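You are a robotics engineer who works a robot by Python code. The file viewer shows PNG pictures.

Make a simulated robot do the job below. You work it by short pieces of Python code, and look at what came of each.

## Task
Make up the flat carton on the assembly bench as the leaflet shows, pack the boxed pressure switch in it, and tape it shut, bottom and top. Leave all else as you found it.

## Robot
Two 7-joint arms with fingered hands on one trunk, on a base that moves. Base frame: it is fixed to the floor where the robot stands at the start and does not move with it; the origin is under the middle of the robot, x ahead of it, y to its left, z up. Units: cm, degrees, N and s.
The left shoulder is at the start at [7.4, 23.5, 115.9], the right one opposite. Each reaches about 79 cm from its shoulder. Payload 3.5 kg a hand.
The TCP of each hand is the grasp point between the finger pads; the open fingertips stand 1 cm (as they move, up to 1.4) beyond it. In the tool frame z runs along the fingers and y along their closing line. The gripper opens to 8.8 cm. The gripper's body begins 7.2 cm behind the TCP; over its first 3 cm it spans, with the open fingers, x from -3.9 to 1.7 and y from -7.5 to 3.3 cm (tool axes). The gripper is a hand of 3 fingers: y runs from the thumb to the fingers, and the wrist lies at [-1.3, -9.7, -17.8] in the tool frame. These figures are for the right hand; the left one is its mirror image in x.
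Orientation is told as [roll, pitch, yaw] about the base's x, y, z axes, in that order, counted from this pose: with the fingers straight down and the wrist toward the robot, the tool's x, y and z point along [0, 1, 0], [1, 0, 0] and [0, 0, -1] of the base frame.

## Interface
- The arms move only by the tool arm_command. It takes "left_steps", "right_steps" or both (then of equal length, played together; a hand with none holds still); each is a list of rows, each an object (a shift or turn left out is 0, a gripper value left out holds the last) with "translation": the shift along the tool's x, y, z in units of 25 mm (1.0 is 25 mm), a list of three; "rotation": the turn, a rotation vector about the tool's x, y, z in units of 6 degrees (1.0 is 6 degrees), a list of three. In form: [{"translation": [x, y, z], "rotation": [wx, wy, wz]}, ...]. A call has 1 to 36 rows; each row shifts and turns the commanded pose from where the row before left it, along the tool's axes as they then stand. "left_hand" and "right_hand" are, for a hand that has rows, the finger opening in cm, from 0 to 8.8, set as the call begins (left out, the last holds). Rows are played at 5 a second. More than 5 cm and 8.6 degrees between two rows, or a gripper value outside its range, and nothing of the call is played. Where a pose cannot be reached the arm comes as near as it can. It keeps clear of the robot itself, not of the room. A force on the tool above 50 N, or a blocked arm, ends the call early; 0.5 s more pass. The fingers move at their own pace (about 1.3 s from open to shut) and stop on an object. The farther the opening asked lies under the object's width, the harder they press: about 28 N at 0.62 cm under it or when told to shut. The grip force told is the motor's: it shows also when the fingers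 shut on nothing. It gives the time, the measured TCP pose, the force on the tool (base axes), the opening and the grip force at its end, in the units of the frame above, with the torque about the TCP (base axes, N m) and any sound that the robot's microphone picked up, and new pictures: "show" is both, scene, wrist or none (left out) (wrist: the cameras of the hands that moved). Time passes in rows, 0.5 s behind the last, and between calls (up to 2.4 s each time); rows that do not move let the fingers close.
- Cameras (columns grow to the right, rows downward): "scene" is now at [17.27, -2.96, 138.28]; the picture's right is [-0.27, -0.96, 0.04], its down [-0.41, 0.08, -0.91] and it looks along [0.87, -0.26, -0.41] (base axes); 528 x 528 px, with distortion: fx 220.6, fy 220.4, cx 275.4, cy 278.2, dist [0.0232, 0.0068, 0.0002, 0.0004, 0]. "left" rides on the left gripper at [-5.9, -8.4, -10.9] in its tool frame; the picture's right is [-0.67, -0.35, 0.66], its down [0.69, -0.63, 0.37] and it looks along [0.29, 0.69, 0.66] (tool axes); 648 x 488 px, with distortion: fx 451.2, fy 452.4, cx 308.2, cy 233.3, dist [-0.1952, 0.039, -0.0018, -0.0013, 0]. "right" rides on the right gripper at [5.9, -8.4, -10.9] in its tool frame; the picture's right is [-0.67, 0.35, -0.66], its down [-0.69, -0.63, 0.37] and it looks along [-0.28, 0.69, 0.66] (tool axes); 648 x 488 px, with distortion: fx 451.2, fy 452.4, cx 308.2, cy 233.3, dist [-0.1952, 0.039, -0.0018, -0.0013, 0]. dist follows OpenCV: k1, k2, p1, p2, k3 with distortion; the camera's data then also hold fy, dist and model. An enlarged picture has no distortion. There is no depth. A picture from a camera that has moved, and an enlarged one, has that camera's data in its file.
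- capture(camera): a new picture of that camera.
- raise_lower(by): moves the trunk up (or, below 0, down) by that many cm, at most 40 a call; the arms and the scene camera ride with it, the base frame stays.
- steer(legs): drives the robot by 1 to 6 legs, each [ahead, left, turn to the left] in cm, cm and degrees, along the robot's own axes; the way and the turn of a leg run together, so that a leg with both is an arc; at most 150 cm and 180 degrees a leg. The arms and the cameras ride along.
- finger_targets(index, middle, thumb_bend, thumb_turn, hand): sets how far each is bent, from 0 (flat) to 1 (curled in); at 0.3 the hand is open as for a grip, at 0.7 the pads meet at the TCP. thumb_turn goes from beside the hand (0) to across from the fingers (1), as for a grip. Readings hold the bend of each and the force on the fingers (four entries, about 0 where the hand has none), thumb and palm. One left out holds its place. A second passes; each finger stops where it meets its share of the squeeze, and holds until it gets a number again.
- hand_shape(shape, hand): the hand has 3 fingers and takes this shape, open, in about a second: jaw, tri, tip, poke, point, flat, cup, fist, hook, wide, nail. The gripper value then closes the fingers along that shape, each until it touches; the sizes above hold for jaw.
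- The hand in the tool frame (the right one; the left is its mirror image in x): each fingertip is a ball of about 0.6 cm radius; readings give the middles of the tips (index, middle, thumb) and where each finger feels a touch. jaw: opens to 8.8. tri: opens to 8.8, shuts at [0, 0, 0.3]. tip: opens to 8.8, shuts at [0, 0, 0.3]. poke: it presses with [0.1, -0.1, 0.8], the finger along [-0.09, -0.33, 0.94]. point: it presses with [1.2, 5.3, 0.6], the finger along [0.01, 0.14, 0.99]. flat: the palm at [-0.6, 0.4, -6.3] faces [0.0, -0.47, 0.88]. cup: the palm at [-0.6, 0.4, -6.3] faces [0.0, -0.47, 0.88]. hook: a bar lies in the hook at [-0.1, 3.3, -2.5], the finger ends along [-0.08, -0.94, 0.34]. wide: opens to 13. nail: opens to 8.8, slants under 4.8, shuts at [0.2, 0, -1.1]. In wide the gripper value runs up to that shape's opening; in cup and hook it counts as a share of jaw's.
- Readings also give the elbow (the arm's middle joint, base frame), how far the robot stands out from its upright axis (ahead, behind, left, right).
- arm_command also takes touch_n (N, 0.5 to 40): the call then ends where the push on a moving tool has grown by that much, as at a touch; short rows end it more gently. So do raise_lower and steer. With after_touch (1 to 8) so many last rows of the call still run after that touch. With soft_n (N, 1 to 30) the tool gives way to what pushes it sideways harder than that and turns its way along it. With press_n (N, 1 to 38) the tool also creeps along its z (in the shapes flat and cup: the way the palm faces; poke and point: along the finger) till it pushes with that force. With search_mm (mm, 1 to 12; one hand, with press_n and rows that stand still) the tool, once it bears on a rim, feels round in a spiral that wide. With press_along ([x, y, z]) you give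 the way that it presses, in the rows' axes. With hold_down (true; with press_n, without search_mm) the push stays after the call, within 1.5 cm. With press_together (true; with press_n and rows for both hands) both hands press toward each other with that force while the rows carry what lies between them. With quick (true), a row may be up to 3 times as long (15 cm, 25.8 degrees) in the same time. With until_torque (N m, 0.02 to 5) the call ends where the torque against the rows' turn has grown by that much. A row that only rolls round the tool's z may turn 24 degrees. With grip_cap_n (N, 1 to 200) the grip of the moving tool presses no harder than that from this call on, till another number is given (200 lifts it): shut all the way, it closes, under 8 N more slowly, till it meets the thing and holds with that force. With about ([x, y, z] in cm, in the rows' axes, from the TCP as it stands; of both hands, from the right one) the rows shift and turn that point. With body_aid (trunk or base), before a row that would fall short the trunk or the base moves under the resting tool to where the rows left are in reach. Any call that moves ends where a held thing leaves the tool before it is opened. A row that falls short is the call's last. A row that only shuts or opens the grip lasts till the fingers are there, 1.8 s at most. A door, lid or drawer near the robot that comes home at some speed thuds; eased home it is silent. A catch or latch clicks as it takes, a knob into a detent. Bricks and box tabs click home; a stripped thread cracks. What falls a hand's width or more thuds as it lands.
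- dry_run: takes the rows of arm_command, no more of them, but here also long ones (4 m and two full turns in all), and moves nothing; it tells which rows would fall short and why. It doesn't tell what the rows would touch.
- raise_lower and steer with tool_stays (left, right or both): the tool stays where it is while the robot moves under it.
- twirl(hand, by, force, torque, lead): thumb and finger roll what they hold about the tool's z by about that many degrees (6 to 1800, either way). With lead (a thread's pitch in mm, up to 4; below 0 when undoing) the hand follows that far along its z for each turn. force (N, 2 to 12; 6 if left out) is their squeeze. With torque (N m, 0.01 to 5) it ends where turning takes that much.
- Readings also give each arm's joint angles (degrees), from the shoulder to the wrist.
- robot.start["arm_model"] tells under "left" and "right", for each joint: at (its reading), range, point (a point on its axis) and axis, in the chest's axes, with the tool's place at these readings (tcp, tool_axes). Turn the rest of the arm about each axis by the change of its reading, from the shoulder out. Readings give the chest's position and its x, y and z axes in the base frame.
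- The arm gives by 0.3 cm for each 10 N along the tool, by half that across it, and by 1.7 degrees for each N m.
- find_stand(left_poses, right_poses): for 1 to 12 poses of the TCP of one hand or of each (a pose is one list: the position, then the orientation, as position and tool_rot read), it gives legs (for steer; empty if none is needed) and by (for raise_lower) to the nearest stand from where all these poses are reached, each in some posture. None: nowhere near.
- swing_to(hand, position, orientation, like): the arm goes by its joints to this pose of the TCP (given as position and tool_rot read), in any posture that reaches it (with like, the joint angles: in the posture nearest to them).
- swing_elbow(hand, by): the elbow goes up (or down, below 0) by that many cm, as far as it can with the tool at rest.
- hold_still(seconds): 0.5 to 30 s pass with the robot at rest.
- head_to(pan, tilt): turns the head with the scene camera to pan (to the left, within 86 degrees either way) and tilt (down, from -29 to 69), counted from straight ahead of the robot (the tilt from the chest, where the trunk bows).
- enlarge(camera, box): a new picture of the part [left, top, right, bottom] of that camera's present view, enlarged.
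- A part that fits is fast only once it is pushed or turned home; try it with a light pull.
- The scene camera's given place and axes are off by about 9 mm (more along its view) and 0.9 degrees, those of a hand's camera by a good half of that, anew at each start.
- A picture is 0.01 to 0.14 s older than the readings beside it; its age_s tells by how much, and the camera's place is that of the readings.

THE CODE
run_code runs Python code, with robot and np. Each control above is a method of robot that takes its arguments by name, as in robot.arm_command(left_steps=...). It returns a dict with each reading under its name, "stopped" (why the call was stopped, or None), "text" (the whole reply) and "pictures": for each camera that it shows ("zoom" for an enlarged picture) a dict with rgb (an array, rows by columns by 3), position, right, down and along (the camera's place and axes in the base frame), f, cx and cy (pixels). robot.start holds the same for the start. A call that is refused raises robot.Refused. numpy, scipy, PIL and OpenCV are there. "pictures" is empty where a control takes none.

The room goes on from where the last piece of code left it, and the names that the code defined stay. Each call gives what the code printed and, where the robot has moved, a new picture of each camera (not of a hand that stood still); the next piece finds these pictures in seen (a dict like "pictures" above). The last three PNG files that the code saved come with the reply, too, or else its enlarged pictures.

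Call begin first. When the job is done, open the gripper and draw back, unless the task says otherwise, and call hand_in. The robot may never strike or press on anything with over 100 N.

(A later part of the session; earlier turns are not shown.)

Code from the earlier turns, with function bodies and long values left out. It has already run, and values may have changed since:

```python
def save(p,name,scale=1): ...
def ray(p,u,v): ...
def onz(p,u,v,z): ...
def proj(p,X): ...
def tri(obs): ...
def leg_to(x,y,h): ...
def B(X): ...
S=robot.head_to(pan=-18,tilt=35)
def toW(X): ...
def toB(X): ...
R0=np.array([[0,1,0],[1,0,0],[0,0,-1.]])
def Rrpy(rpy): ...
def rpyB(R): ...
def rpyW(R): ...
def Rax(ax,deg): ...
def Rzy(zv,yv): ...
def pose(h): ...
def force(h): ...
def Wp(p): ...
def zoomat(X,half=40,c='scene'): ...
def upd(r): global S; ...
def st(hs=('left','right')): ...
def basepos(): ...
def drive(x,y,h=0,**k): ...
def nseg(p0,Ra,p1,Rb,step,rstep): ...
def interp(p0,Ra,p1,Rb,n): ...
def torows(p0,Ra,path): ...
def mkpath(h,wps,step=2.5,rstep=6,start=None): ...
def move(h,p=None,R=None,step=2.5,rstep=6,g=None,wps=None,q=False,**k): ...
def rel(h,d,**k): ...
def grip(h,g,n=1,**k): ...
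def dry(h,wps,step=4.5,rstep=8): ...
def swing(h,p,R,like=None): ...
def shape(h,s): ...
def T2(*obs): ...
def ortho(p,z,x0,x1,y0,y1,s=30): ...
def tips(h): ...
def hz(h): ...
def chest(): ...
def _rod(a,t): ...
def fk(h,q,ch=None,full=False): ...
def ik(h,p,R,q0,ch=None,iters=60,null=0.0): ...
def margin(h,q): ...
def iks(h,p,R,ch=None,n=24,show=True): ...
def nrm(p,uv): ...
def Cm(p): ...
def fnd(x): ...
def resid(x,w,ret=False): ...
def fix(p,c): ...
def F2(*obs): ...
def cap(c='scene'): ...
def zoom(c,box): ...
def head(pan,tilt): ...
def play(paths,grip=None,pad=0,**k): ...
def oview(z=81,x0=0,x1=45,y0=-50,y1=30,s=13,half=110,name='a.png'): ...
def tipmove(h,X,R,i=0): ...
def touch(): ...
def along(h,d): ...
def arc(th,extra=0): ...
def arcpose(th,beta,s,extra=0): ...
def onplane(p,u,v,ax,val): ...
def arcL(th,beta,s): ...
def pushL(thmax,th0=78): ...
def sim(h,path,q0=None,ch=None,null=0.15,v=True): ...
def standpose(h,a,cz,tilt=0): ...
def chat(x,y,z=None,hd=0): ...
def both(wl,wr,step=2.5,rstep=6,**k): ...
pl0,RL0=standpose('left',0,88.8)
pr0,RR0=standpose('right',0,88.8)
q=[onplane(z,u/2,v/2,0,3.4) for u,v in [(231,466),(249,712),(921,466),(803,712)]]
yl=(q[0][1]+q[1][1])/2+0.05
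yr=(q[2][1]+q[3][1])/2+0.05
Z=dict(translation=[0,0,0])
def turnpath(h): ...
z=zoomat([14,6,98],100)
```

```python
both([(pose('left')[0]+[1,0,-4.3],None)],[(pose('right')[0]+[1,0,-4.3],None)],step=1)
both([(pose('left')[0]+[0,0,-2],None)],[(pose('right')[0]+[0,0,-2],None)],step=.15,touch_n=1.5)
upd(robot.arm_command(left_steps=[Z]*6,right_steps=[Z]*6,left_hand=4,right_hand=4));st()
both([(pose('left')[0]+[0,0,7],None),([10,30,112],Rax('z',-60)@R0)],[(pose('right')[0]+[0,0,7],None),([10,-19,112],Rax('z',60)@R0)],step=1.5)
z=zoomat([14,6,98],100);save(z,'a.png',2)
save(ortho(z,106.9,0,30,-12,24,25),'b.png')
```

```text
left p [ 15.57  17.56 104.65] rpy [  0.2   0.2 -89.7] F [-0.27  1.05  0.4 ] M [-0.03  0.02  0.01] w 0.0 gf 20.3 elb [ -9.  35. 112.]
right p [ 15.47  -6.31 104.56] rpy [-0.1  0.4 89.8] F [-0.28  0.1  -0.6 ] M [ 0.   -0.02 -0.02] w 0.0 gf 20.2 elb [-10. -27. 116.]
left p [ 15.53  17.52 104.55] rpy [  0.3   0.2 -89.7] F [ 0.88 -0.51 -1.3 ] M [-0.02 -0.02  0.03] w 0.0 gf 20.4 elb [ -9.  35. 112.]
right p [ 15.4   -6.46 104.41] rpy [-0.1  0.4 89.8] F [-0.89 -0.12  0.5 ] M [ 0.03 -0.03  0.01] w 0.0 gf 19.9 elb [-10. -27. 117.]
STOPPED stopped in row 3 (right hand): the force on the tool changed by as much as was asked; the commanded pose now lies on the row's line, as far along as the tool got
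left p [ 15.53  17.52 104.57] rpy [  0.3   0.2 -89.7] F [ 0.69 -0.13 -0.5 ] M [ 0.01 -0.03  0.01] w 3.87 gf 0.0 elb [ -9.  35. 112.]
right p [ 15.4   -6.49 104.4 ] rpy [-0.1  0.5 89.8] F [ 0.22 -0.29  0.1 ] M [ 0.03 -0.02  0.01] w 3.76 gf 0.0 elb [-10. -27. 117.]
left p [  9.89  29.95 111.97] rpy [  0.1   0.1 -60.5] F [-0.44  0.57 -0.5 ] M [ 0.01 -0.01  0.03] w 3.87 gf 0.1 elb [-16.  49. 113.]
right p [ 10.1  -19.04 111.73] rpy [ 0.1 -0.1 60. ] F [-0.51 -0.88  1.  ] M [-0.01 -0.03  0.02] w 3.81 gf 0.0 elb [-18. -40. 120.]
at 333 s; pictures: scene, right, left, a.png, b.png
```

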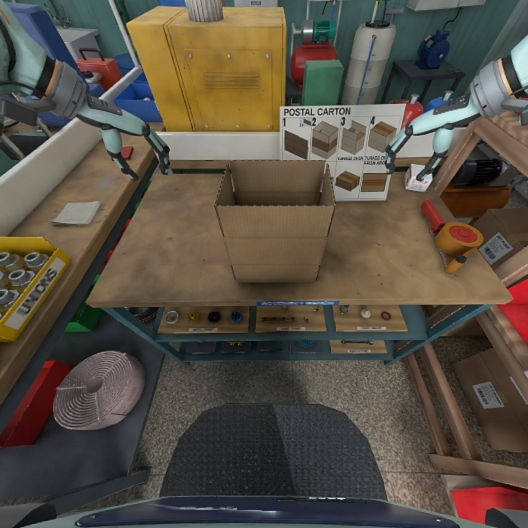

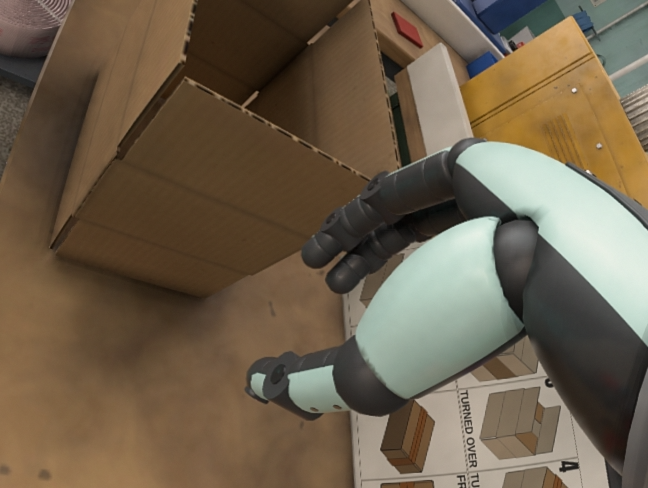

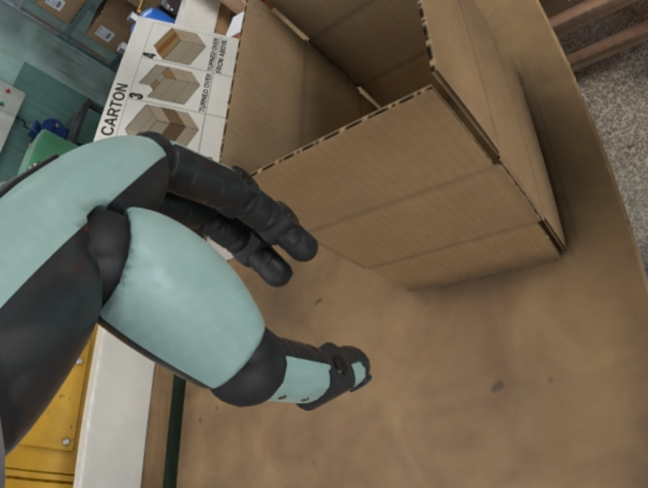

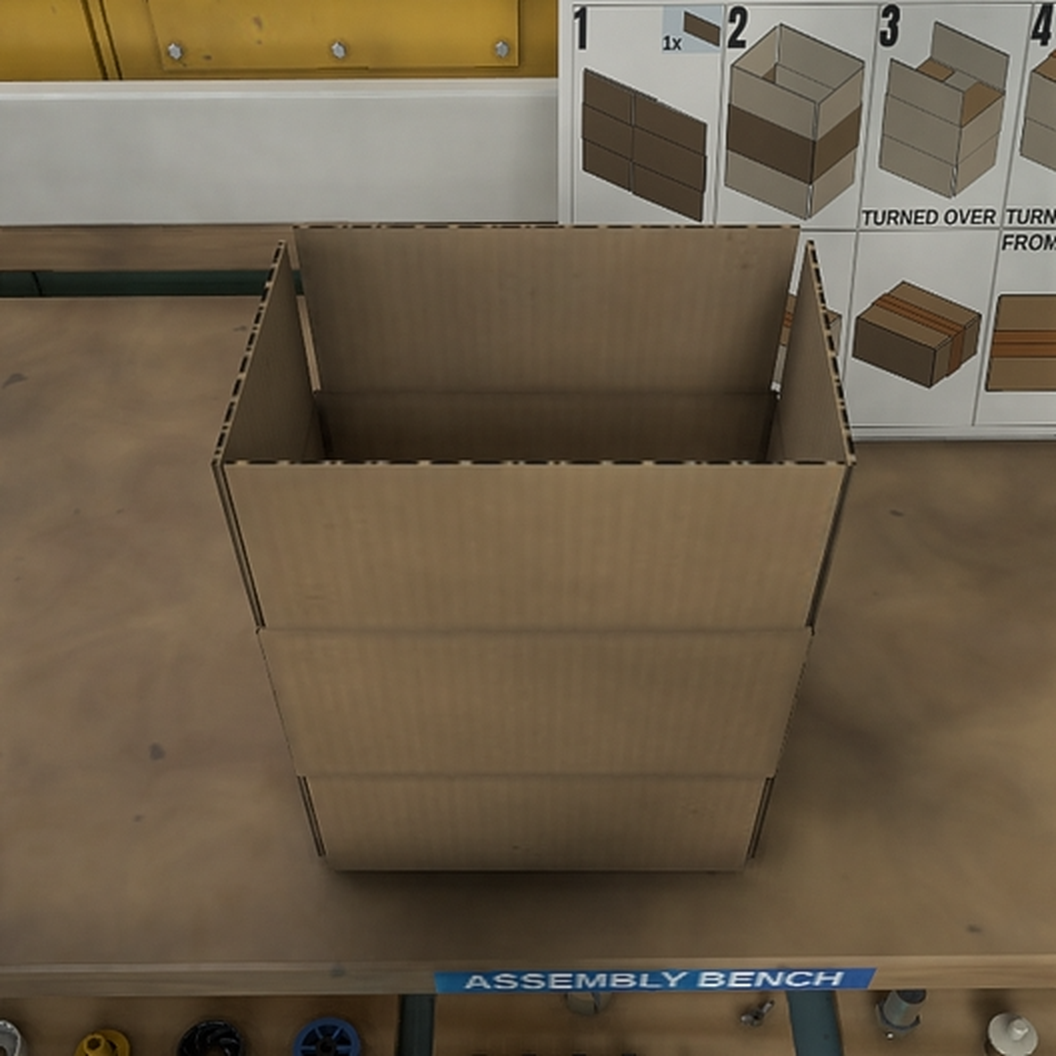

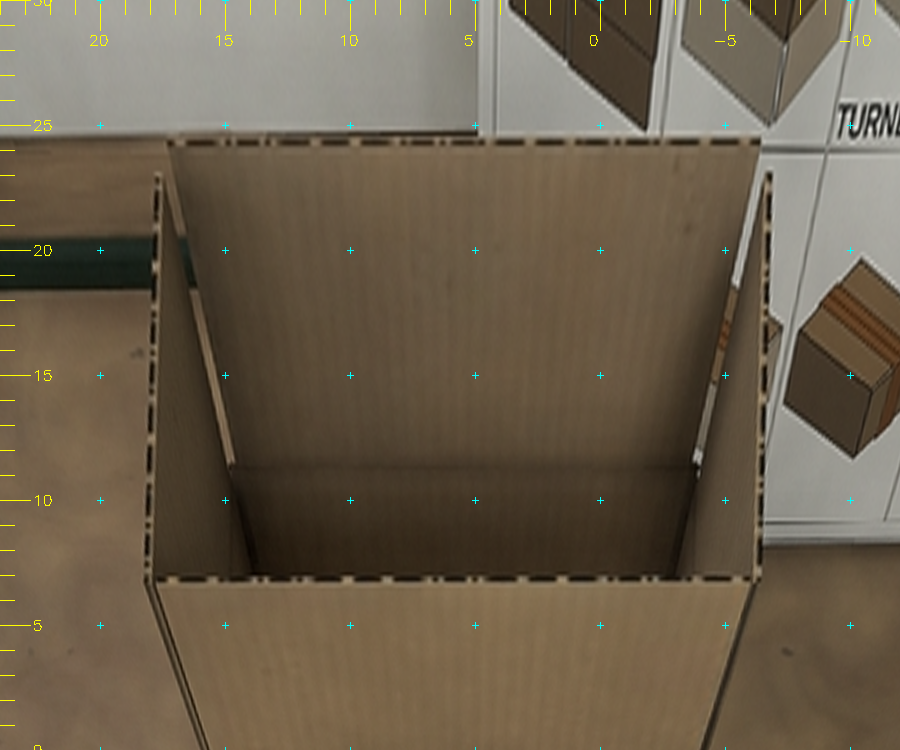

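```python
upd(robot.raise_lower(by=6))
drive(-38,5.6,0)
def foldpose(h,hinge,inward,phi,r,tilt,off=1.0):
    inward=np.array(inward,float);up=np.array([0,0,1.]);f=np.radians(phi);t=np.radians(tilt)
    X=np.array(hinge,float)+r*(np.sin(f)*inward+np.cos(f)*up)+off*(-np.cos(f)*inward+np.sin(f)*up)
    zv=np.sin(t)*inward-np.cos(t)*up;R=Rzy(zv,np.cos(t)*inward+np.sin(t)*up)
    return X-R@np.array([0,0.3,0.3]),R
HL=[15.4,17.75,98.3];HR=[15.4,-6.45,98.3]
def fp(phi,off=1.0,r=5.8):
    tilt=32-22*min(max(phi,0),120)/120
    return foldpose('left',HL,[0,-1,0],phi,r,tilt,off),foldpose('right',HR,[0,1,0],phi,r,tilt,off)
a,b=fp(0,6);a2,b2=fp(0,2)
both([(a[0]+[0,2,6],a[1]),a,a2],[(b[0]+[0,-2,6],b[1]),b,b2],grip={'left':0.3,'right':0.3})
L=[fp(p) for p in range(0,46,5)]
both([l[0] for l in L],[l[1] for l in L],step=.6,pad=3);touch()
z=zoomat([14,6,98],100);save(z,'a.png',2)
```

```text
base [-37.9    5.43   0.3 ] None
left p [ 15.35  20.   104.35] rpy [  0.2 -32.2 -90. ] F [-0.85 -0.02 -0.5 ] M [ 0.02 -0.02 -0.01] w 0.39 gf 0.1 elb [-12.  44. 109.]
right p [ 15.4   -8.94 104.09] rpy [ -0.1 -32.   90. ] F [0.35 0.41 0.1 ] M [ 0.05  0.02 -0.01] w 0.25 gf 0.0 elb [-11. -33. 110.]
left p [ 15.32  15.   103.32] rpy [  0.1 -23.6 -89.7] F [0.46 4.71 0.7 ] M [0.   0.   0.01] w 0.43 gf 0.1 elb [-10.  42. 110.]
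right p [ 15.18  -3.5  103.62] rpy [  0.1 -23.8  89.9] F [-1.42 -3.21  2.1 ] M [ 0.04 -0.01  0.01] w 0.23 gf 0.1 elb [-10. -31. 111.]
left_finger forces: [1.7, 2.5, 0.1, 0.0, 0.0, 0.0]
left_touch: [[-0.59, 0.81, 0.88], [0.7, 1.21, 0.78], -]
right_finger forces: [0.2, 3.7, 0.1, 0.1, 0.0, 0.0]
right_touch: [-, [-0.87, 0.98, 0.88], -]
at 343 s; pictures: scene, right, left, a.png
```

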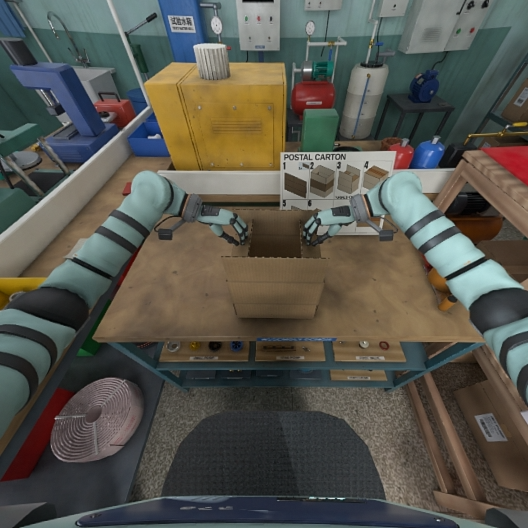

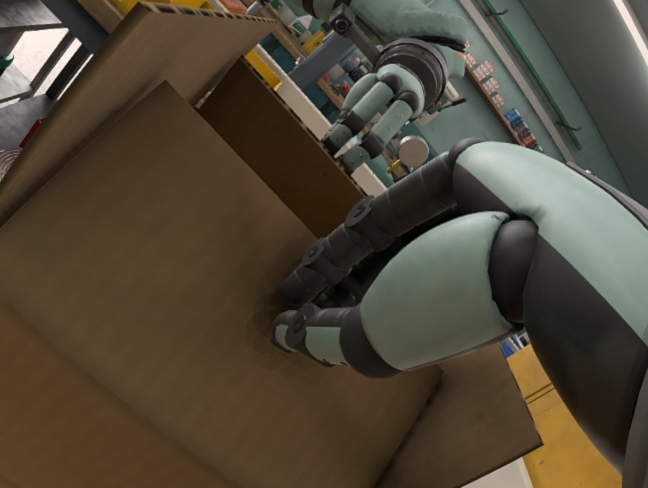

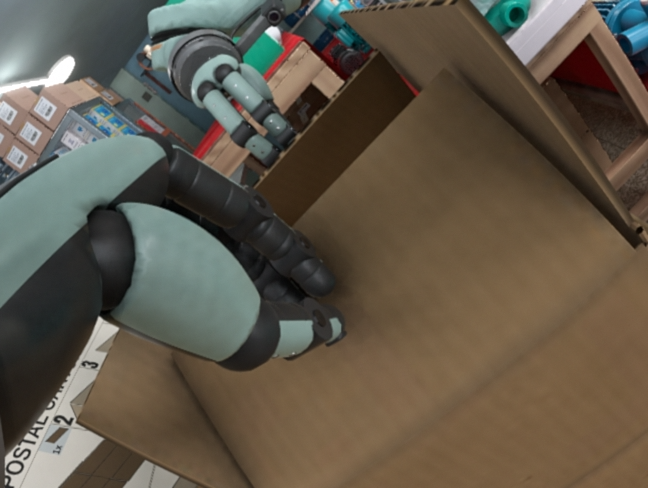

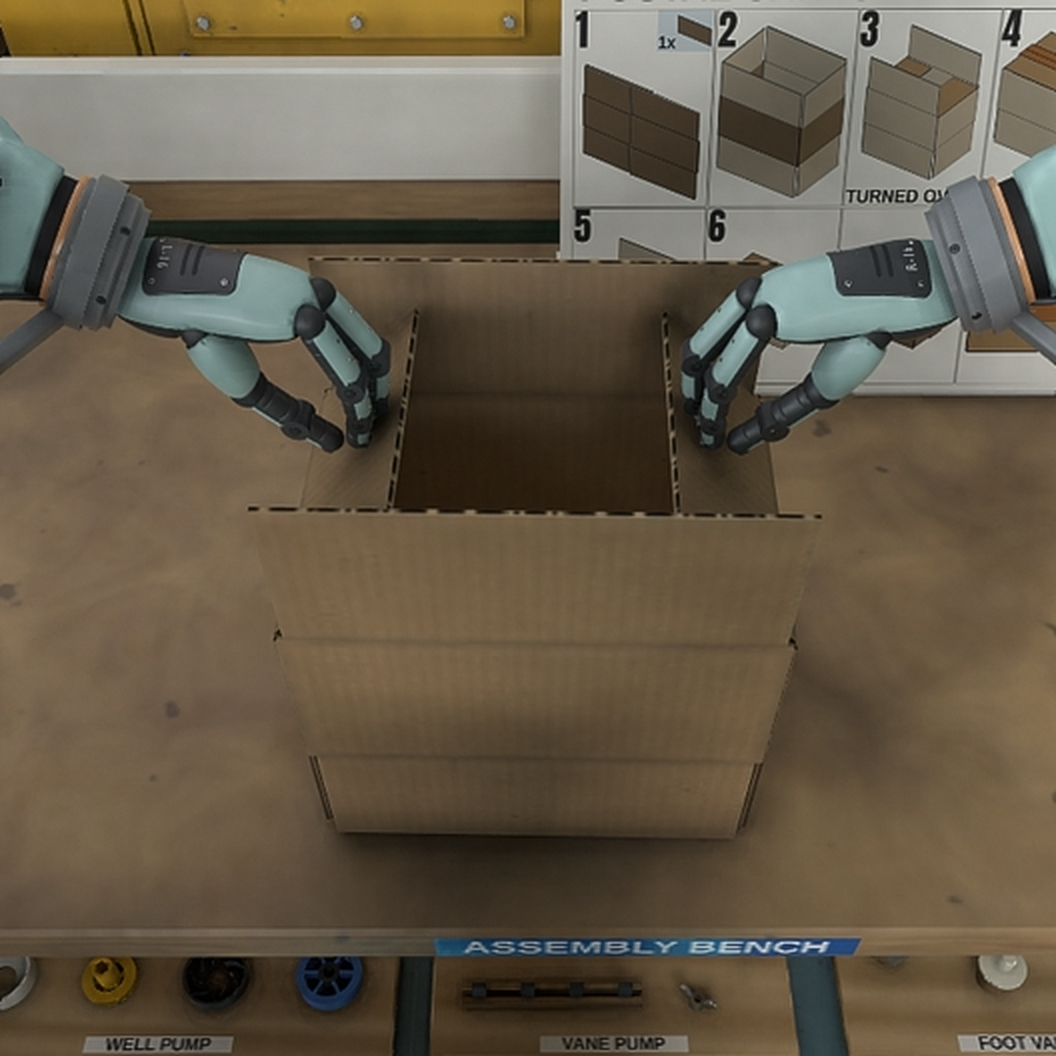

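```python
def ff(): print('ff',S['left_finger forces'],S['right_finger forces'])
for rng in [range(50,91,5),range(95,116,5)]:
    L=[fp(p) for p in rng]
    both([l[0] for l in L],[l[1] for l in L],step=.6,pad=3);ff()
z1=zoomat([14,6,98],80)
L=[fp(p) for p in range(110,49,-10)]
both([l[0] for l in L],[l[1] for l in L],step=1,pad=3);ff()
z=zoomat([14,6,98],80);save(np.hstack([z1['rgb'],z['rgb']]),'a.png',1.5)
```

```text
left p [15.33 12.3  99.65] rpy [ -0.1 -15.4 -90.2] F [0.96 1.57 3.7 ] M [0.08 0.02 0.02] w 0.13 gf 0.1 elb [ -9.  39. 110.]
right p [15.45 -0.89 99.7 ] rpy [  0.1 -15.2  90.3] F [-0.2  -0.88  4.4 ] M [-0.02  0.01 -0.03] w 0.27 gf 0.0 elb [ -8. -28. 110.]
ff [0.0, 0.0, 0.0, 0.1, 4.0, 0.0] [0.1, 0.0, 0.0, 0.1, 3.7, 0.1]
left p [15.26 12.24 96.82] rpy [  0.1 -10.8 -90. ] F [-0.29 -0.53  3.7 ] M [0.04 0.04 0.03] w 0.32 gf 0.1 elb [ -9.  39. 109.]
right p [15.44 -0.91 96.89] rpy [ -0.1 -11.3  90. ] F [-1.    0.77  4.4 ] M [-0.03  0.02  0.  ] w 0.11 gf 0.0 elb [ -8. -28. 110.]
ff [0.2, 0.1, 0.0, 0.0, 4.1, 0.0] [0.1, 0.0, 0.1, 0.0, 4.1, 0.0]
left p [ 15.71  14.46 102.83] rpy [ -0.2 -22.7 -89.8] F [1.11 0.46 0.7 ] M [0.   0.04 0.01] w 0.43 gf 0.0 elb [ -9.  41. 110.]
right p [ 15.58  -3.21 102.61] rpy [  0.  -22.5  89.9] F [-0.51 -0.25 -0.1 ] M [ 0.03 -0.03 -0.01] w 0.31 gf 0.1 elb [ -9. -31. 110.]
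ff [0.1, 0.0, 0.0, 0.1, 0.0, 0.0] [0.0, 0.0, 0.0, 0.0, 0.0, 0.1]
at 351 s; pictures: scene, right, left, a.png
```

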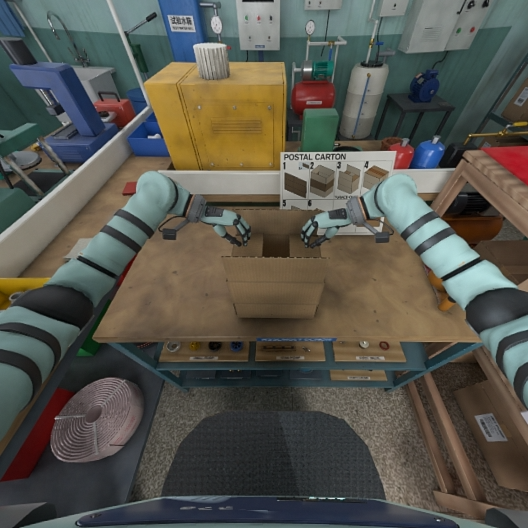

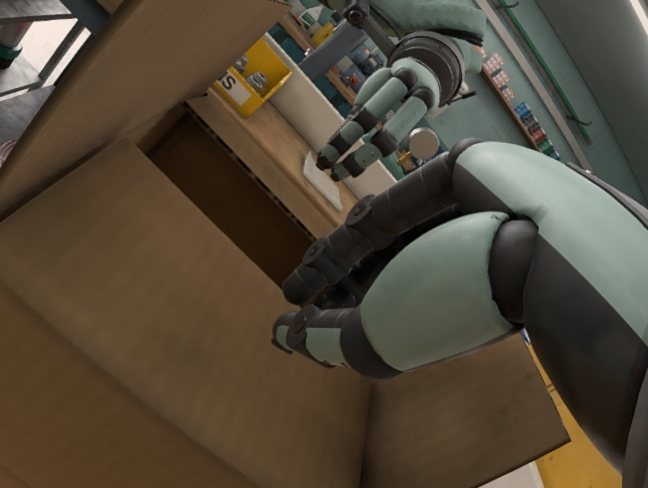

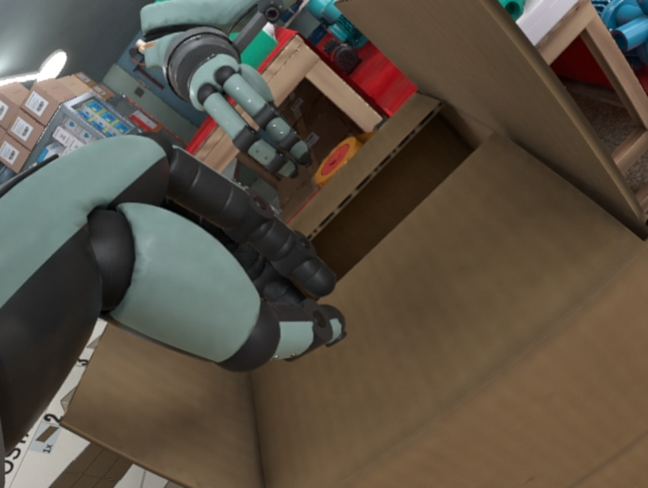

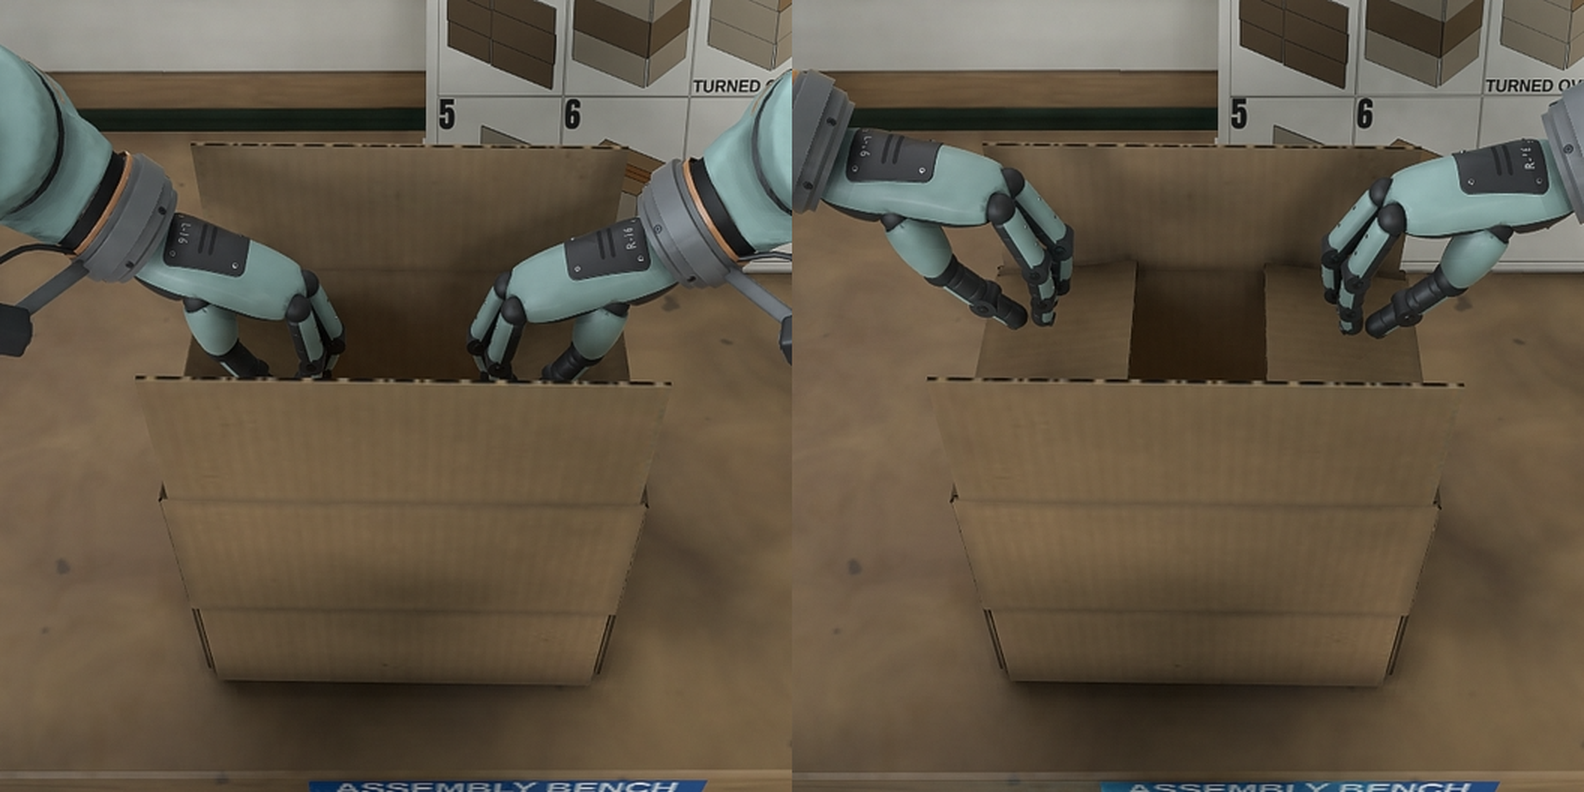

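```python
for u,v in [(1137,260),(1265,265),(1003,266)]: print(onplane(z,(u-792)/1.5,v/1.5,0,23.7))
L=[fp(p) for p in list(range(60,116,10))+[115,119,122]]
both([l[0] for l in L],[l[1] for l in L],step=.8,pad=3);ff()
L=[fp(p) for p in range(110,49,-10)]
both([l[0] for l in L]+[([12,26,115],None)],[l[1] for l in L]+[([12,-15,115],None)],step=1.5,pad=1);ff()
z=zoomat([14,6,98],80);save(z,'a.png',2)
```

```text
[23.7   9.39 99.31]
[23.7   1.81 99.01]
[23.7  17.4  98.77]
left p [15.22 12.56 96.42] rpy [  0.2 -10.2 -90. ] F [-0.52 -1.51  2.4 ] M [ 0.01 -0.   -0.02] w 0.41 gf 0.1 elb [ -9.  39. 110.]
right p [15.1  -1.28 96.54] rpy [ -0.2 -10.1  90.2] F [-0.38  3.2   3.4 ] M [-0.03  0.01  0.01] w 0.45 gf 0.2 elb [ -9. -28. 110.]
ff [0.0, 0.0, 0.0, 0.1, 4.0, 0.1] [0.0, 0.1, 0.0, 0.1, 3.9, 0.1]
left p [ 12.22  26.18 114.71] rpy [  0.  -22.7 -90.4] F [-0.58 -0.75 -0.2 ] M [-0.   -0.01  0.  ] w 0.25 gf 0.1 elb [-12.  49. 117.]
right p [ 12.14 -15.07 114.93] rpy [  0.4 -22.6  89.6] F [-0.38 -0.5  -0.4 ] M [0.   0.03 0.  ] w 0.38 gf 0.0 elb [-12. -39. 117.]
ff [0.0, 0.0, 0.0, 0.0, 0.0, 0.1] [0.0, 0.0, 0.0, 0.0, 0.1, 0.0]
at 359 s; pictures: scene, right, left, a.png
```

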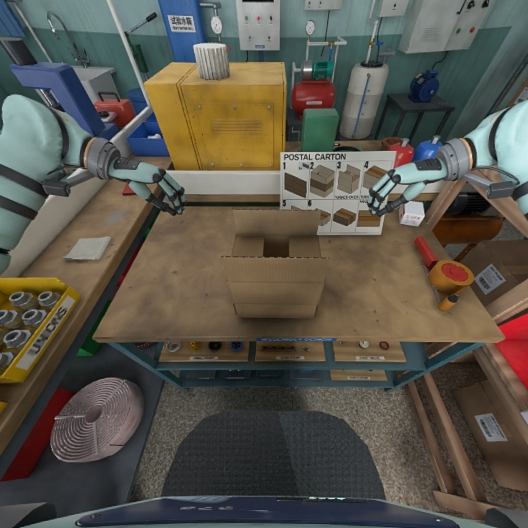

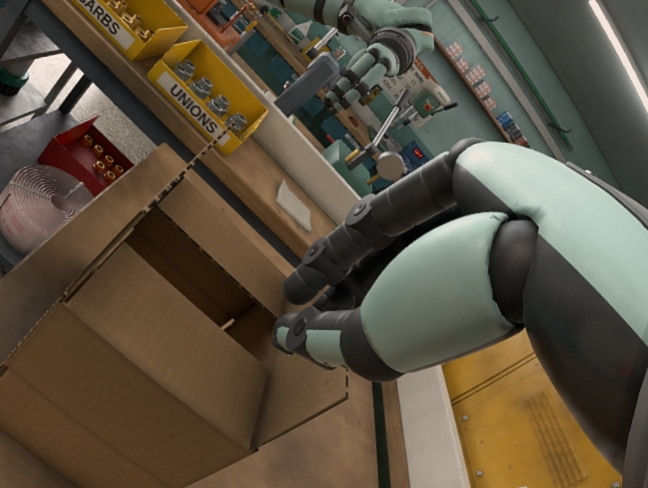

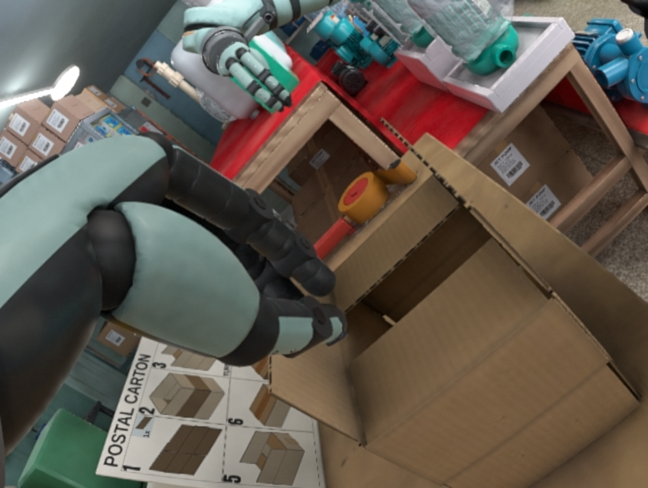

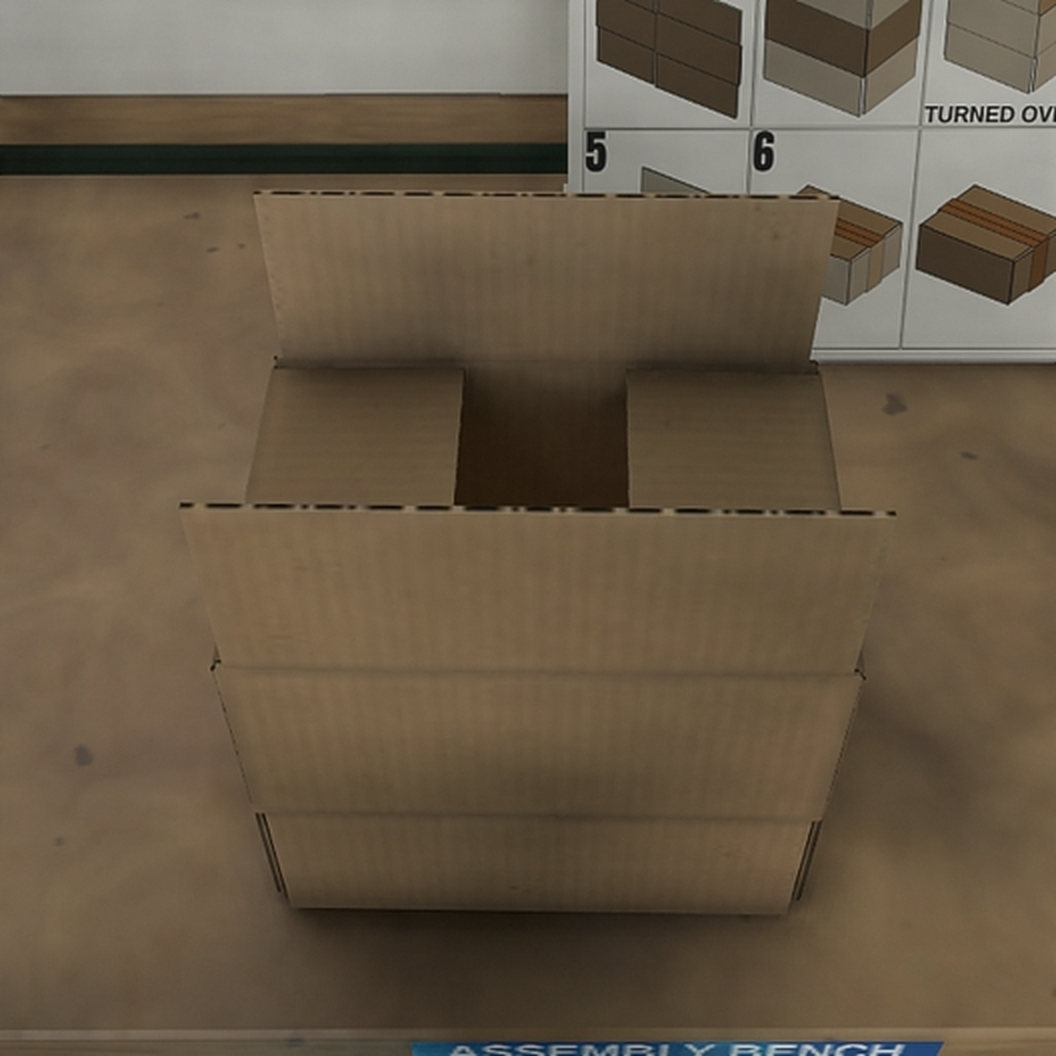

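```python
UP=np.array([0,0,1.])
def gunR(t,al):
    a=np.radians(al);u=np.sin(a)*t+np.cos(a)*UP;v=-np.cos(a)*t+np.sin(a)*UP
    return np.stack([u,v,np.cross(v,u)],1)   # columns u,v,w (left handed)
def toolfrom(P,G,grasp):
    u,v,w=G.T;s=1 if grasp=='B' else -1
    return P+20*u+2.45*v-2.2*w,np.stack([s*u,s*v,-w],1)
def stroke(c,psi,top,grasp):
    t=np.array([np.cos(np.radians(psi)),np.sin(np.radians(psi)),0]);c=np.array([c[0],c[1],top])
    K=[(-15,-5,-20),(-13.3,-2,-20),(-13.3,0,-15),(-12,1.2,0),(-6,1.2,15),(0,1.2,25),(6,1.2,35),(12,1.2,48),(13.3,0,58),(13.3,-5,58),(13.3,-5,30)]
    return [toolfrom(c+s*t+h*UP,gunR(t,al),grasp) for s,h,al in K]
def scan(h,path,ch):
    res=[]
    for q0,m,e in iks(h,*path[0],ch=ch,n=10,show=False):
        pa=mkpath(h,path[1:],5,12,start=path[0]);o=sim(h,pa,q0,ch,v=False)
        res.append((max(x[1] for x in o),min(margin(h,x[0]) for x in o),min(abs(x[0][5]) for x in o),o))
    res=[r for r in res if r[0]<.3];res.sort(key=lambda r:-r[1]);return res
for psi,gr,c,b in [(180,'B',(18,10),(-38,14)),(180,'B',(18,10),(-38,5)),(180,'A',(18,10),(-35,5)),(150,'B',(18,10),(-38,14)),(135,'A',(18,10),(-35,20)),(90,'A',(16,5),(-42,15)),(120,'A',(16,5),(-40,15)),(210,'B',(18,10),(-36,10))]:
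    for top,cz in [(99,123)]:
        res=scan('right',stroke(c,psi,top,gr),chat(*b,cz))
        print(psi,gr,c,b,top,len(res))
        for r_ in res[:2]:
            o=r_[3];print('   margin',round(r_[1]),'j6',round(r_[2]),o[0][0].round(0),o[-4][0].round(0),'elb',o[0][2][3].round(0),o[-4][2][3].round(0),'wr',o[0][2][5].round(0),o[-4][2][5].round(0))
```

```text
180 B (18, 10) (-38, 14) 99 0
180 B (18, 10) (-38, 5) 99 0
180 A (18, 10) (-35, 5) 99 0
150 B (18, 10) (-38, 14) 99 4
   margin 17 j6 7 [ 89.  42. -98.  53. -65.  -7. -76.] [  79.   12. -118.  112.  -10. -137. -154.] elb [ -5. -19. 125.] [ -5.  -6. 114.] wr [ 21. -10. 117.] [-18.  13.  98.]
   margin 10 j6 1 [ 73.  39. -59.  53.  72. -12. 117.] [-14.  -9. -44. 111. -37.  21.  49.] elb [ -5. -20. 118.] [-42.  -3.  94.] wr [ 21. -10. 117.] [-18.  13.  98.]
135 A (18, 10) (-35, 20) 99 0
90 A (16, 5) (-42, 15) 99 3
   margin 22 j6 4 [ 24.  60. -15.  95. -19.  19.   2.] [ 88.  -1. -75.  57.  42. -65. -50.] elb [-27. -34. 110.] [-10.   3. 119.] wr [  0. -27. 113.] [  0.  30. 116.]
   margin 21 j6 5 [ 36.  75. -41.  95.  44.  26. -52.] [ 86.  -2. -73.  57.  41. -66. -51.] elb [-26. -36. 117.] [-10.   3. 118.] wr [  0. -27. 113.] [  0.  30. 116.]
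120 A (16, 5) (-40, 15) 99 0
210 B (18, 10) (-36, 10) 99 0
at 359 s; pictures: none, as the robot has not moved
```

```python
def scan2(h,path,chs):
    res=[]
    for q0,m,e in iks(h,*path[0],ch=chs[0],n=10,show=False):
        q=q0;o=[]
        for i in range(len(path)-1):
            n=nseg(*path[i],*path[i+1],4,10)
            for k,(p,R) in enumerate(interp(*path[i],*path[i+1],n)):
                f=(k+1)/n;ch=(chs[i][0]*(1-f)+chs[i+1][0]*f,chs[i][1])
                q,e,ps=ik(h,p,R,q,ch,16,.15)
            o.append((q,e,ps))
        res.append((max(x[1] for x in o),min(margin(h,x[0]) for x in o),o))
    res.sort(key=lambda r:(r[0]>.3,-r[1]));return res
for psi,gr,c,b0,b1 in [(180,'B',(17,10),(-36,10),(-55,10)),(180,'B',(17,10),(-36,20),(-55,20)),(165,'B',(17,10),(-38,16),(-50,16)),(165,'B',(17,10),(-42,20),(-42,20))]:
    for top,cz in [(99,125),(90.5,116)]:
        chs=[chat(*b0,cz)]*5+[chat(*((np.array(b0)+b1)/2),cz)]+[chat(*b1,cz)]*5
        res=scan2('right',stroke(c,psi,top,gr),chs)
        print(psi,gr,c,b0,b1,top,len(res))
        for r_ in res[:2]:
            o=r_[2];print('   err',round(r_[0],1),'margin',round(r_[1]),o[0][0].round(0),o[4][0].round(0),o[-2][0].round(0),'elb',o[0][2][3].round(0),o[-2][2][3].round(0),'wr',o[-2][2][5].round(0))
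```

```text
180 B (17, 10) (-36, 10) (-55, 10) 99 0
180 B (17, 10) (-36, 10) (-55, 10) 90.5 0
180 B (17, 10) (-36, 20) (-55, 20) 99 0
180 B (17, 10) (-36, 20) (-55, 20) 90.5 0
165 B (17, 10) (-38, 16) (-50, 16) 99 0
165 B (17, 10) (-38, 16) (-50, 16) 90.5 0
165 B (17, 10) (-42, 20) (-42, 20) 99 0
165 B (17, 10) (-42, 20) (-42, 20) 90.5 0
at 359 s; pictures: none, as the robot has not moved
```

```python
for psi,gr,c,b0,b1 in [(180,'B',(15,12),(-31,14),(-52,14)),(180,'B',(15,12),(-31,22),(-48,22)),(165,'B',(15,12),(-32,18),(-46,18)),(150,'B',(15,12),(-35,18),(-42,20))]:
    for top,cz in [(99,125),(90.5,116)]:
        chs=[chat(*b0,cz)]*5+[chat(*((np.array(b0)+b1)/2),cz)]+[chat(*b1,cz)]*5
        res=scan2('right',stroke(c,psi,top,gr),chs)
        print(psi,gr,c,b0,b1,top,len(res))
        for r_ in res[:2]:
            o=r_[2];print('   err',round(r_[0],1),'margin',round(r_[1]),o[0][0].round(0),o[4][0].round(0),o[-2][0].round(0),'elb',o[0][2][3].round(0),o[-2][2][3].round(0),'wr',o[-2][2][5].round(0))
```

```text
180 B (15, 12) (-31, 14) (-52, 14) 99 4
   err 0.0 margin 31 [  67.   26.  -41.   52.  -76.   36. -141.] [  43.   41.  -41.  106. -114.   -2. -116.] [  43.   47.  -77.  103. -111.  -59. -128.] elb [  2. -15. 116.] [-29. -27. 109.] wr [-18.  -4.  98.]
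   err 0.0 margin 31 [  95.   33. -113.   52. -115.  -32.   -9.] [  74.   56.  -85.  107.  -69.  -40. -120.] [  46.   47.  -80.  103. -107.  -62. -129.] elb [  4. -14. 128.] [-29. -27. 110.] wr [-18.  -4.  98.]
180 B (15, 12) (-31, 14) (-52, 14) 90.5 4
   err 0.0 margin 30 [  68.   27.  -42.   52.  -76.   36. -140.] [  43.   41.  -40.  106. -116.   -0. -116.] [  43.   47.  -76.  104. -111.  -58. -128.] elb [  2. -15. 107.] [-29. -28. 100.] wr [-18.  -4.  89.]
   err 0.0 margin 30 [  96.   33. -113.   53. -115.  -32.   -9.] [  75.   57.  -85.  107.  -68.  -40. -120.] [  46.   48.  -80.  104. -107.  -61. -129.] elb [  4. -14. 120.] [-28. -27. 101.] wr [-18.  -4.  89.]
180 B (15, 12) (-31, 22) (-48, 22) 99 4
   err 0.0 margin 22 [  93.   42. -114.   54. -119.  -41.   -3.] [  59.   68.  -70.  112.  -91.  -33. -106.] [  35.   61.  -75.  111. -115.  -66. -121.] elb [  3. -11. 128.] [-31. -25. 112.] wr [-18.  -4.  98.]
   err 0.0 margin 20 [ 59.  10.  15.  53.  88. -74.  65.] [ 23.  23.  -6. 111. 104. -41.  31.] [ -4.   5.  -2. 110. 144. -75. -33.] elb [ -0.  -3. 111.] [-47.  -4.  95.] wr [-18.  -4.  98.]
180 B (15, 12) (-31, 22) (-48, 22) 90.5 4
   err 0.0 margin 21 [  94.   42. -115.   54. -119.  -40.   -3.] [  59.   69.  -70.  113.  -90.  -33. -106.] [  35.   61.  -74.  112. -115.  -65. -121.] elb [  2. -11. 120.] [-31. -25. 103.] wr [-18.  -4.  89.]
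   err 0.0 margin 20 [ 59.  11.  14.  53.  88. -74.  65.] [ 24.  23.  -6. 111. 103. -40.  32.] [ -4.   5.  -2. 110. 144. -74. -32.] elb [ -0.  -3. 102.] [-47.  -4.  86.] wr [-18.  -4.  89.]
165 B (15, 12) (-32, 18) (-46, 18) 99 4
   err 0.0 margin 18 [ 51.  23. -11.  68.  80. -46.  84.] [ 23.  18. -18. 119.  41. -27.  73.] [  7.  26. -47. 114.  14.  28.  31.] elb [ -3. -13. 109.] [-39. -17.  97.] wr [-21.   5.  98.]
   err 0.0 margin 18 [ 86.  50. -95.  70.  69.  12. 131.] [ 23.  19. -19. 119.  39. -26.  75.] [  7.  26. -46. 114.  13.  27.  31.] elb [ -0. -19. 127.] [-39. -17.  97.] wr [-21.   5.  98.]
165 B (15, 12) (-32, 18) (-46, 18) 90.5 4
   err 0.0 margin 17 [ 52.  24. -12.  69.  80. -46.  85.] [ 23.  18. -18. 119.  41. -28.  74.] [  7.  26. -46. 115.  14.  26.  31.] elb [ -3. -13. 100.] [-39. -17.  88.] wr [-21.   5.  89.]
   err 0.0 margin 17 [ 86.  50. -96.  70.  70.  12. 131.] [ 24.  19. -19. 119.  39. -27.  76.] [  7.  25. -46. 115.  13.  26.  32.] elb [ -0. -19. 118.] [-39. -17.  88.] wr [-21.   5.  89.]
150 B (15, 12) (-35, 18) (-42, 20) 99 4
   err 0.0 margin 17 [  90.   54. -104.   77.  137.   21.   68.] [ 61.  52. -73. 124. 119.  72. -27.] [ 19.  23. -68. 113.  60.  51. -38.] elb [ -4. -21. 129.] [-29. -13.  98.] wr [-21.  15.  98.]
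   err 0.0 margin 15 [ 47.  20.  -3.  76.  55. -47. 101.] [ 18.   4. -19. 122.  10. -34.  87.] [-10.   1. -42. 112. -17.  23.  37.] elb [ -8. -13. 107.] [-44.  -2.  95.] wr [-21.  15.  98.]
150 B (15, 12) (-35, 18) (-42, 20) 90.5 4
   err 0.0 margin 16 [  91.   55. -105.   77.  137.   21.   68.] [ 62.  52. -73. 125. 120.  72. -27.] [ 20.  23. -68. 114.  61.  51. -40.] elb [ -4. -21. 121.] [-29. -13.  89.] wr [-21.  15.  89.]
   err 0.0 margin 15 [ 47.  20.  -2.  76.  55. -48. 102.] [ 19.   4. -19. 123.  10. -35.  88.] [-10.   1. -42. 113. -19.  22.  38.] elb [ -8. -12.  98.] [-44.  -2.  86.] wr [-21.  15.  89.]
at 359 s; pictures: none, as the robot has not moved
```

```python
q=np.array([onz(z,u/2,v/2,107.2) for u,v in [(180,506),(896,514),(254,193),(839,197)]]);print(q)
move('left',[10,40,112],Rax('z',-45)@R0,q=True)
fm=(q[0]+q[1])/2;yaw0=np.degrees(np.arctan2(-(q[0]-q[1])[0],(q[0]-q[1])[1]));print(fm,yaw0)
Rg=Rax('z',yaw0)@R0
move('right',wps=[([fm[0],fm[1]-8,114],Rax('z',30)@R0),([fm[0],fm[1],112],Rg),([fm[0],fm[1],103.6],Rg)],g=4)
grip('right',0,8,grip_cap_n=28);touch()
cen=np.r_[q.mean(0)[:2],103.6]
p0,Ra=pose('right')
w=[(cen+np.array([0,6,0])*a/90+[0,0,.1]+Rax('z',a)@(p0-cen),Rax('z',a)@Ra) for a in np.linspace(0,90-yaw0,16)[1:]]
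dry('right',w)
```

```text
[[  6.36  17.41 107.2 ]
 [  6.3   -6.04 107.2 ]
 [ 23.63  17.3  107.2 ]
 [ 23.63  -6.14 107.2 ]]
[  6.33   5.68 107.2 ] -0.16468437353267135
right p [  6.31   5.62 103.68] rpy [ 0.1 -0.2 -0. ] F [-0.29 -0.53  0.4 ] M [-0.01  0.01  0.02] w 4.05 gf 0.1 elb [ -4. -25. 124.]
right p [  6.34   5.65 103.72] rpy [ 0.2 -0.1  0.1] F [ 0.09 -0.03 -0.2 ] M [-0.02 -0.05  0.01] w 0.17 gf 27.5 elb [ -4. -25. 124.]
left_finger forces: [0.0, 0.1, 0.0, 0.1, 0.0, 0.1]
right_finger forces: [16.5, 9.1, 0.0, 0.0, 25.6, 0.1]
right_touch: [[0.46, -0.11, 0.26], [-0.91, -0.07, 0.2], [0.03, -0.29, 0.11]]
every row is in reach
right fingertips at the last pose, as now bent (base frame): [[209.5, -35.3, 103.5], [210.8, -34.7, 103.5], [210.3, -36.0, 103.6]]
at 371 s; pictures: scene, right, left
```

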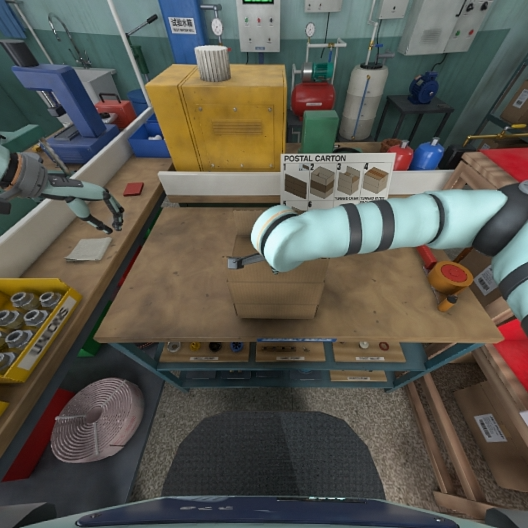

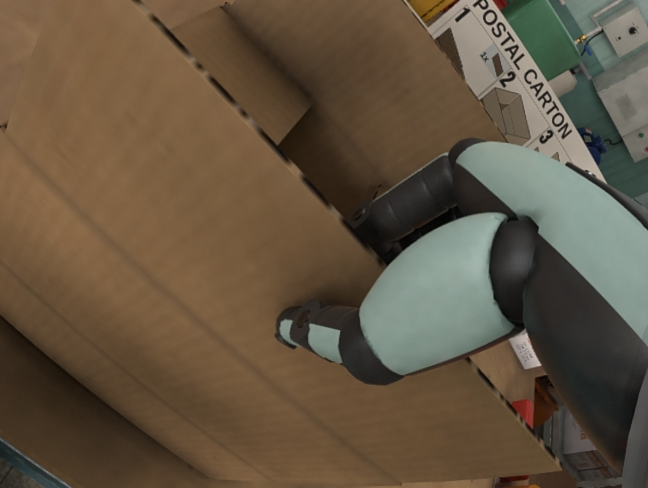

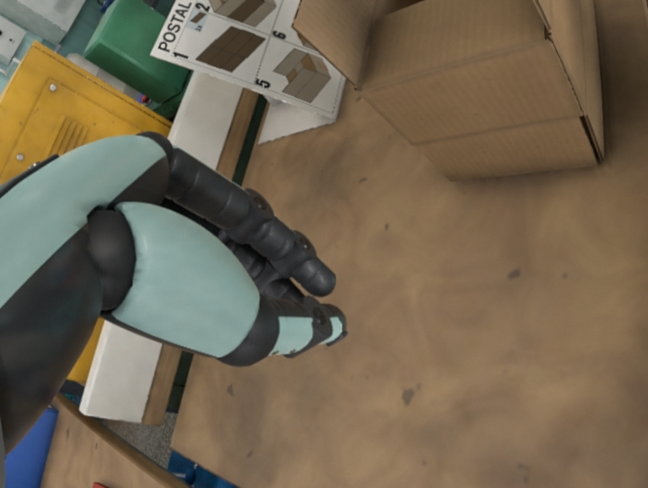

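```python
w=[(cen+np.array([0.5*a/90+np.sin(np.radians(2*a)),6*a/90,.15])+Rax('z',a)@(p0-cen),Rax('z',a)@Ra) for a in np.linspace(0,90,16)[1:]]
move('right',wps=w,step=1,rstep=3.1,pad=2);touch()
grip('right',4,5)
rel('right',[0,0,7],q=True);move('right',[12,-12,114],Rax('z',70)@R0)
drive(-37,12,0)
z=zoomat([15,12,98],90);save(z,'a.png',2)
save(ortho(z,107.2,-2,32,-4,28,25),'b.png')
```

```text
right p [ 15.62   3.17 103.76] rpy [ 0.3 -0.3 89.8] F [-0.6  0.1 -0.4] M [ 0.02 -0.02 -0.03] w 0.07 gf 28.5 elb [ -5. -26. 120.]
left_finger forces: [0.0, 0.0, 0.0, 0.0, 0.0, 0.0]
right_finger forces: [15.9, 8.6, 0.0, 0.0, 24.4, 0.0]
right_touch: [[0.57, 0.15, 0.16], [-0.92, -0.1, 0.16], [-0.13, -0.31, 0.14]]
right p [ 15.62   3.18 103.79] rpy [ 0.3 -0.3 89.8] F [0.41 0.28 0.6 ] M [ 0.02 -0.01  0.  ] w 3.95 gf 0.0 elb [ -4. -26. 119.]
right p [ 12.07 -12.27 114.04] rpy [ 0.   0.1 70.1] F [-0.38  0.45 -0.3 ] M [0.   0.   0.02] w 3.95 gf 0.0 elb [-12. -39. 126.]
base [-37.25  11.89  -0.1 ] None
at 384 s; pictures: scene, right, left, a.png, b.png
```

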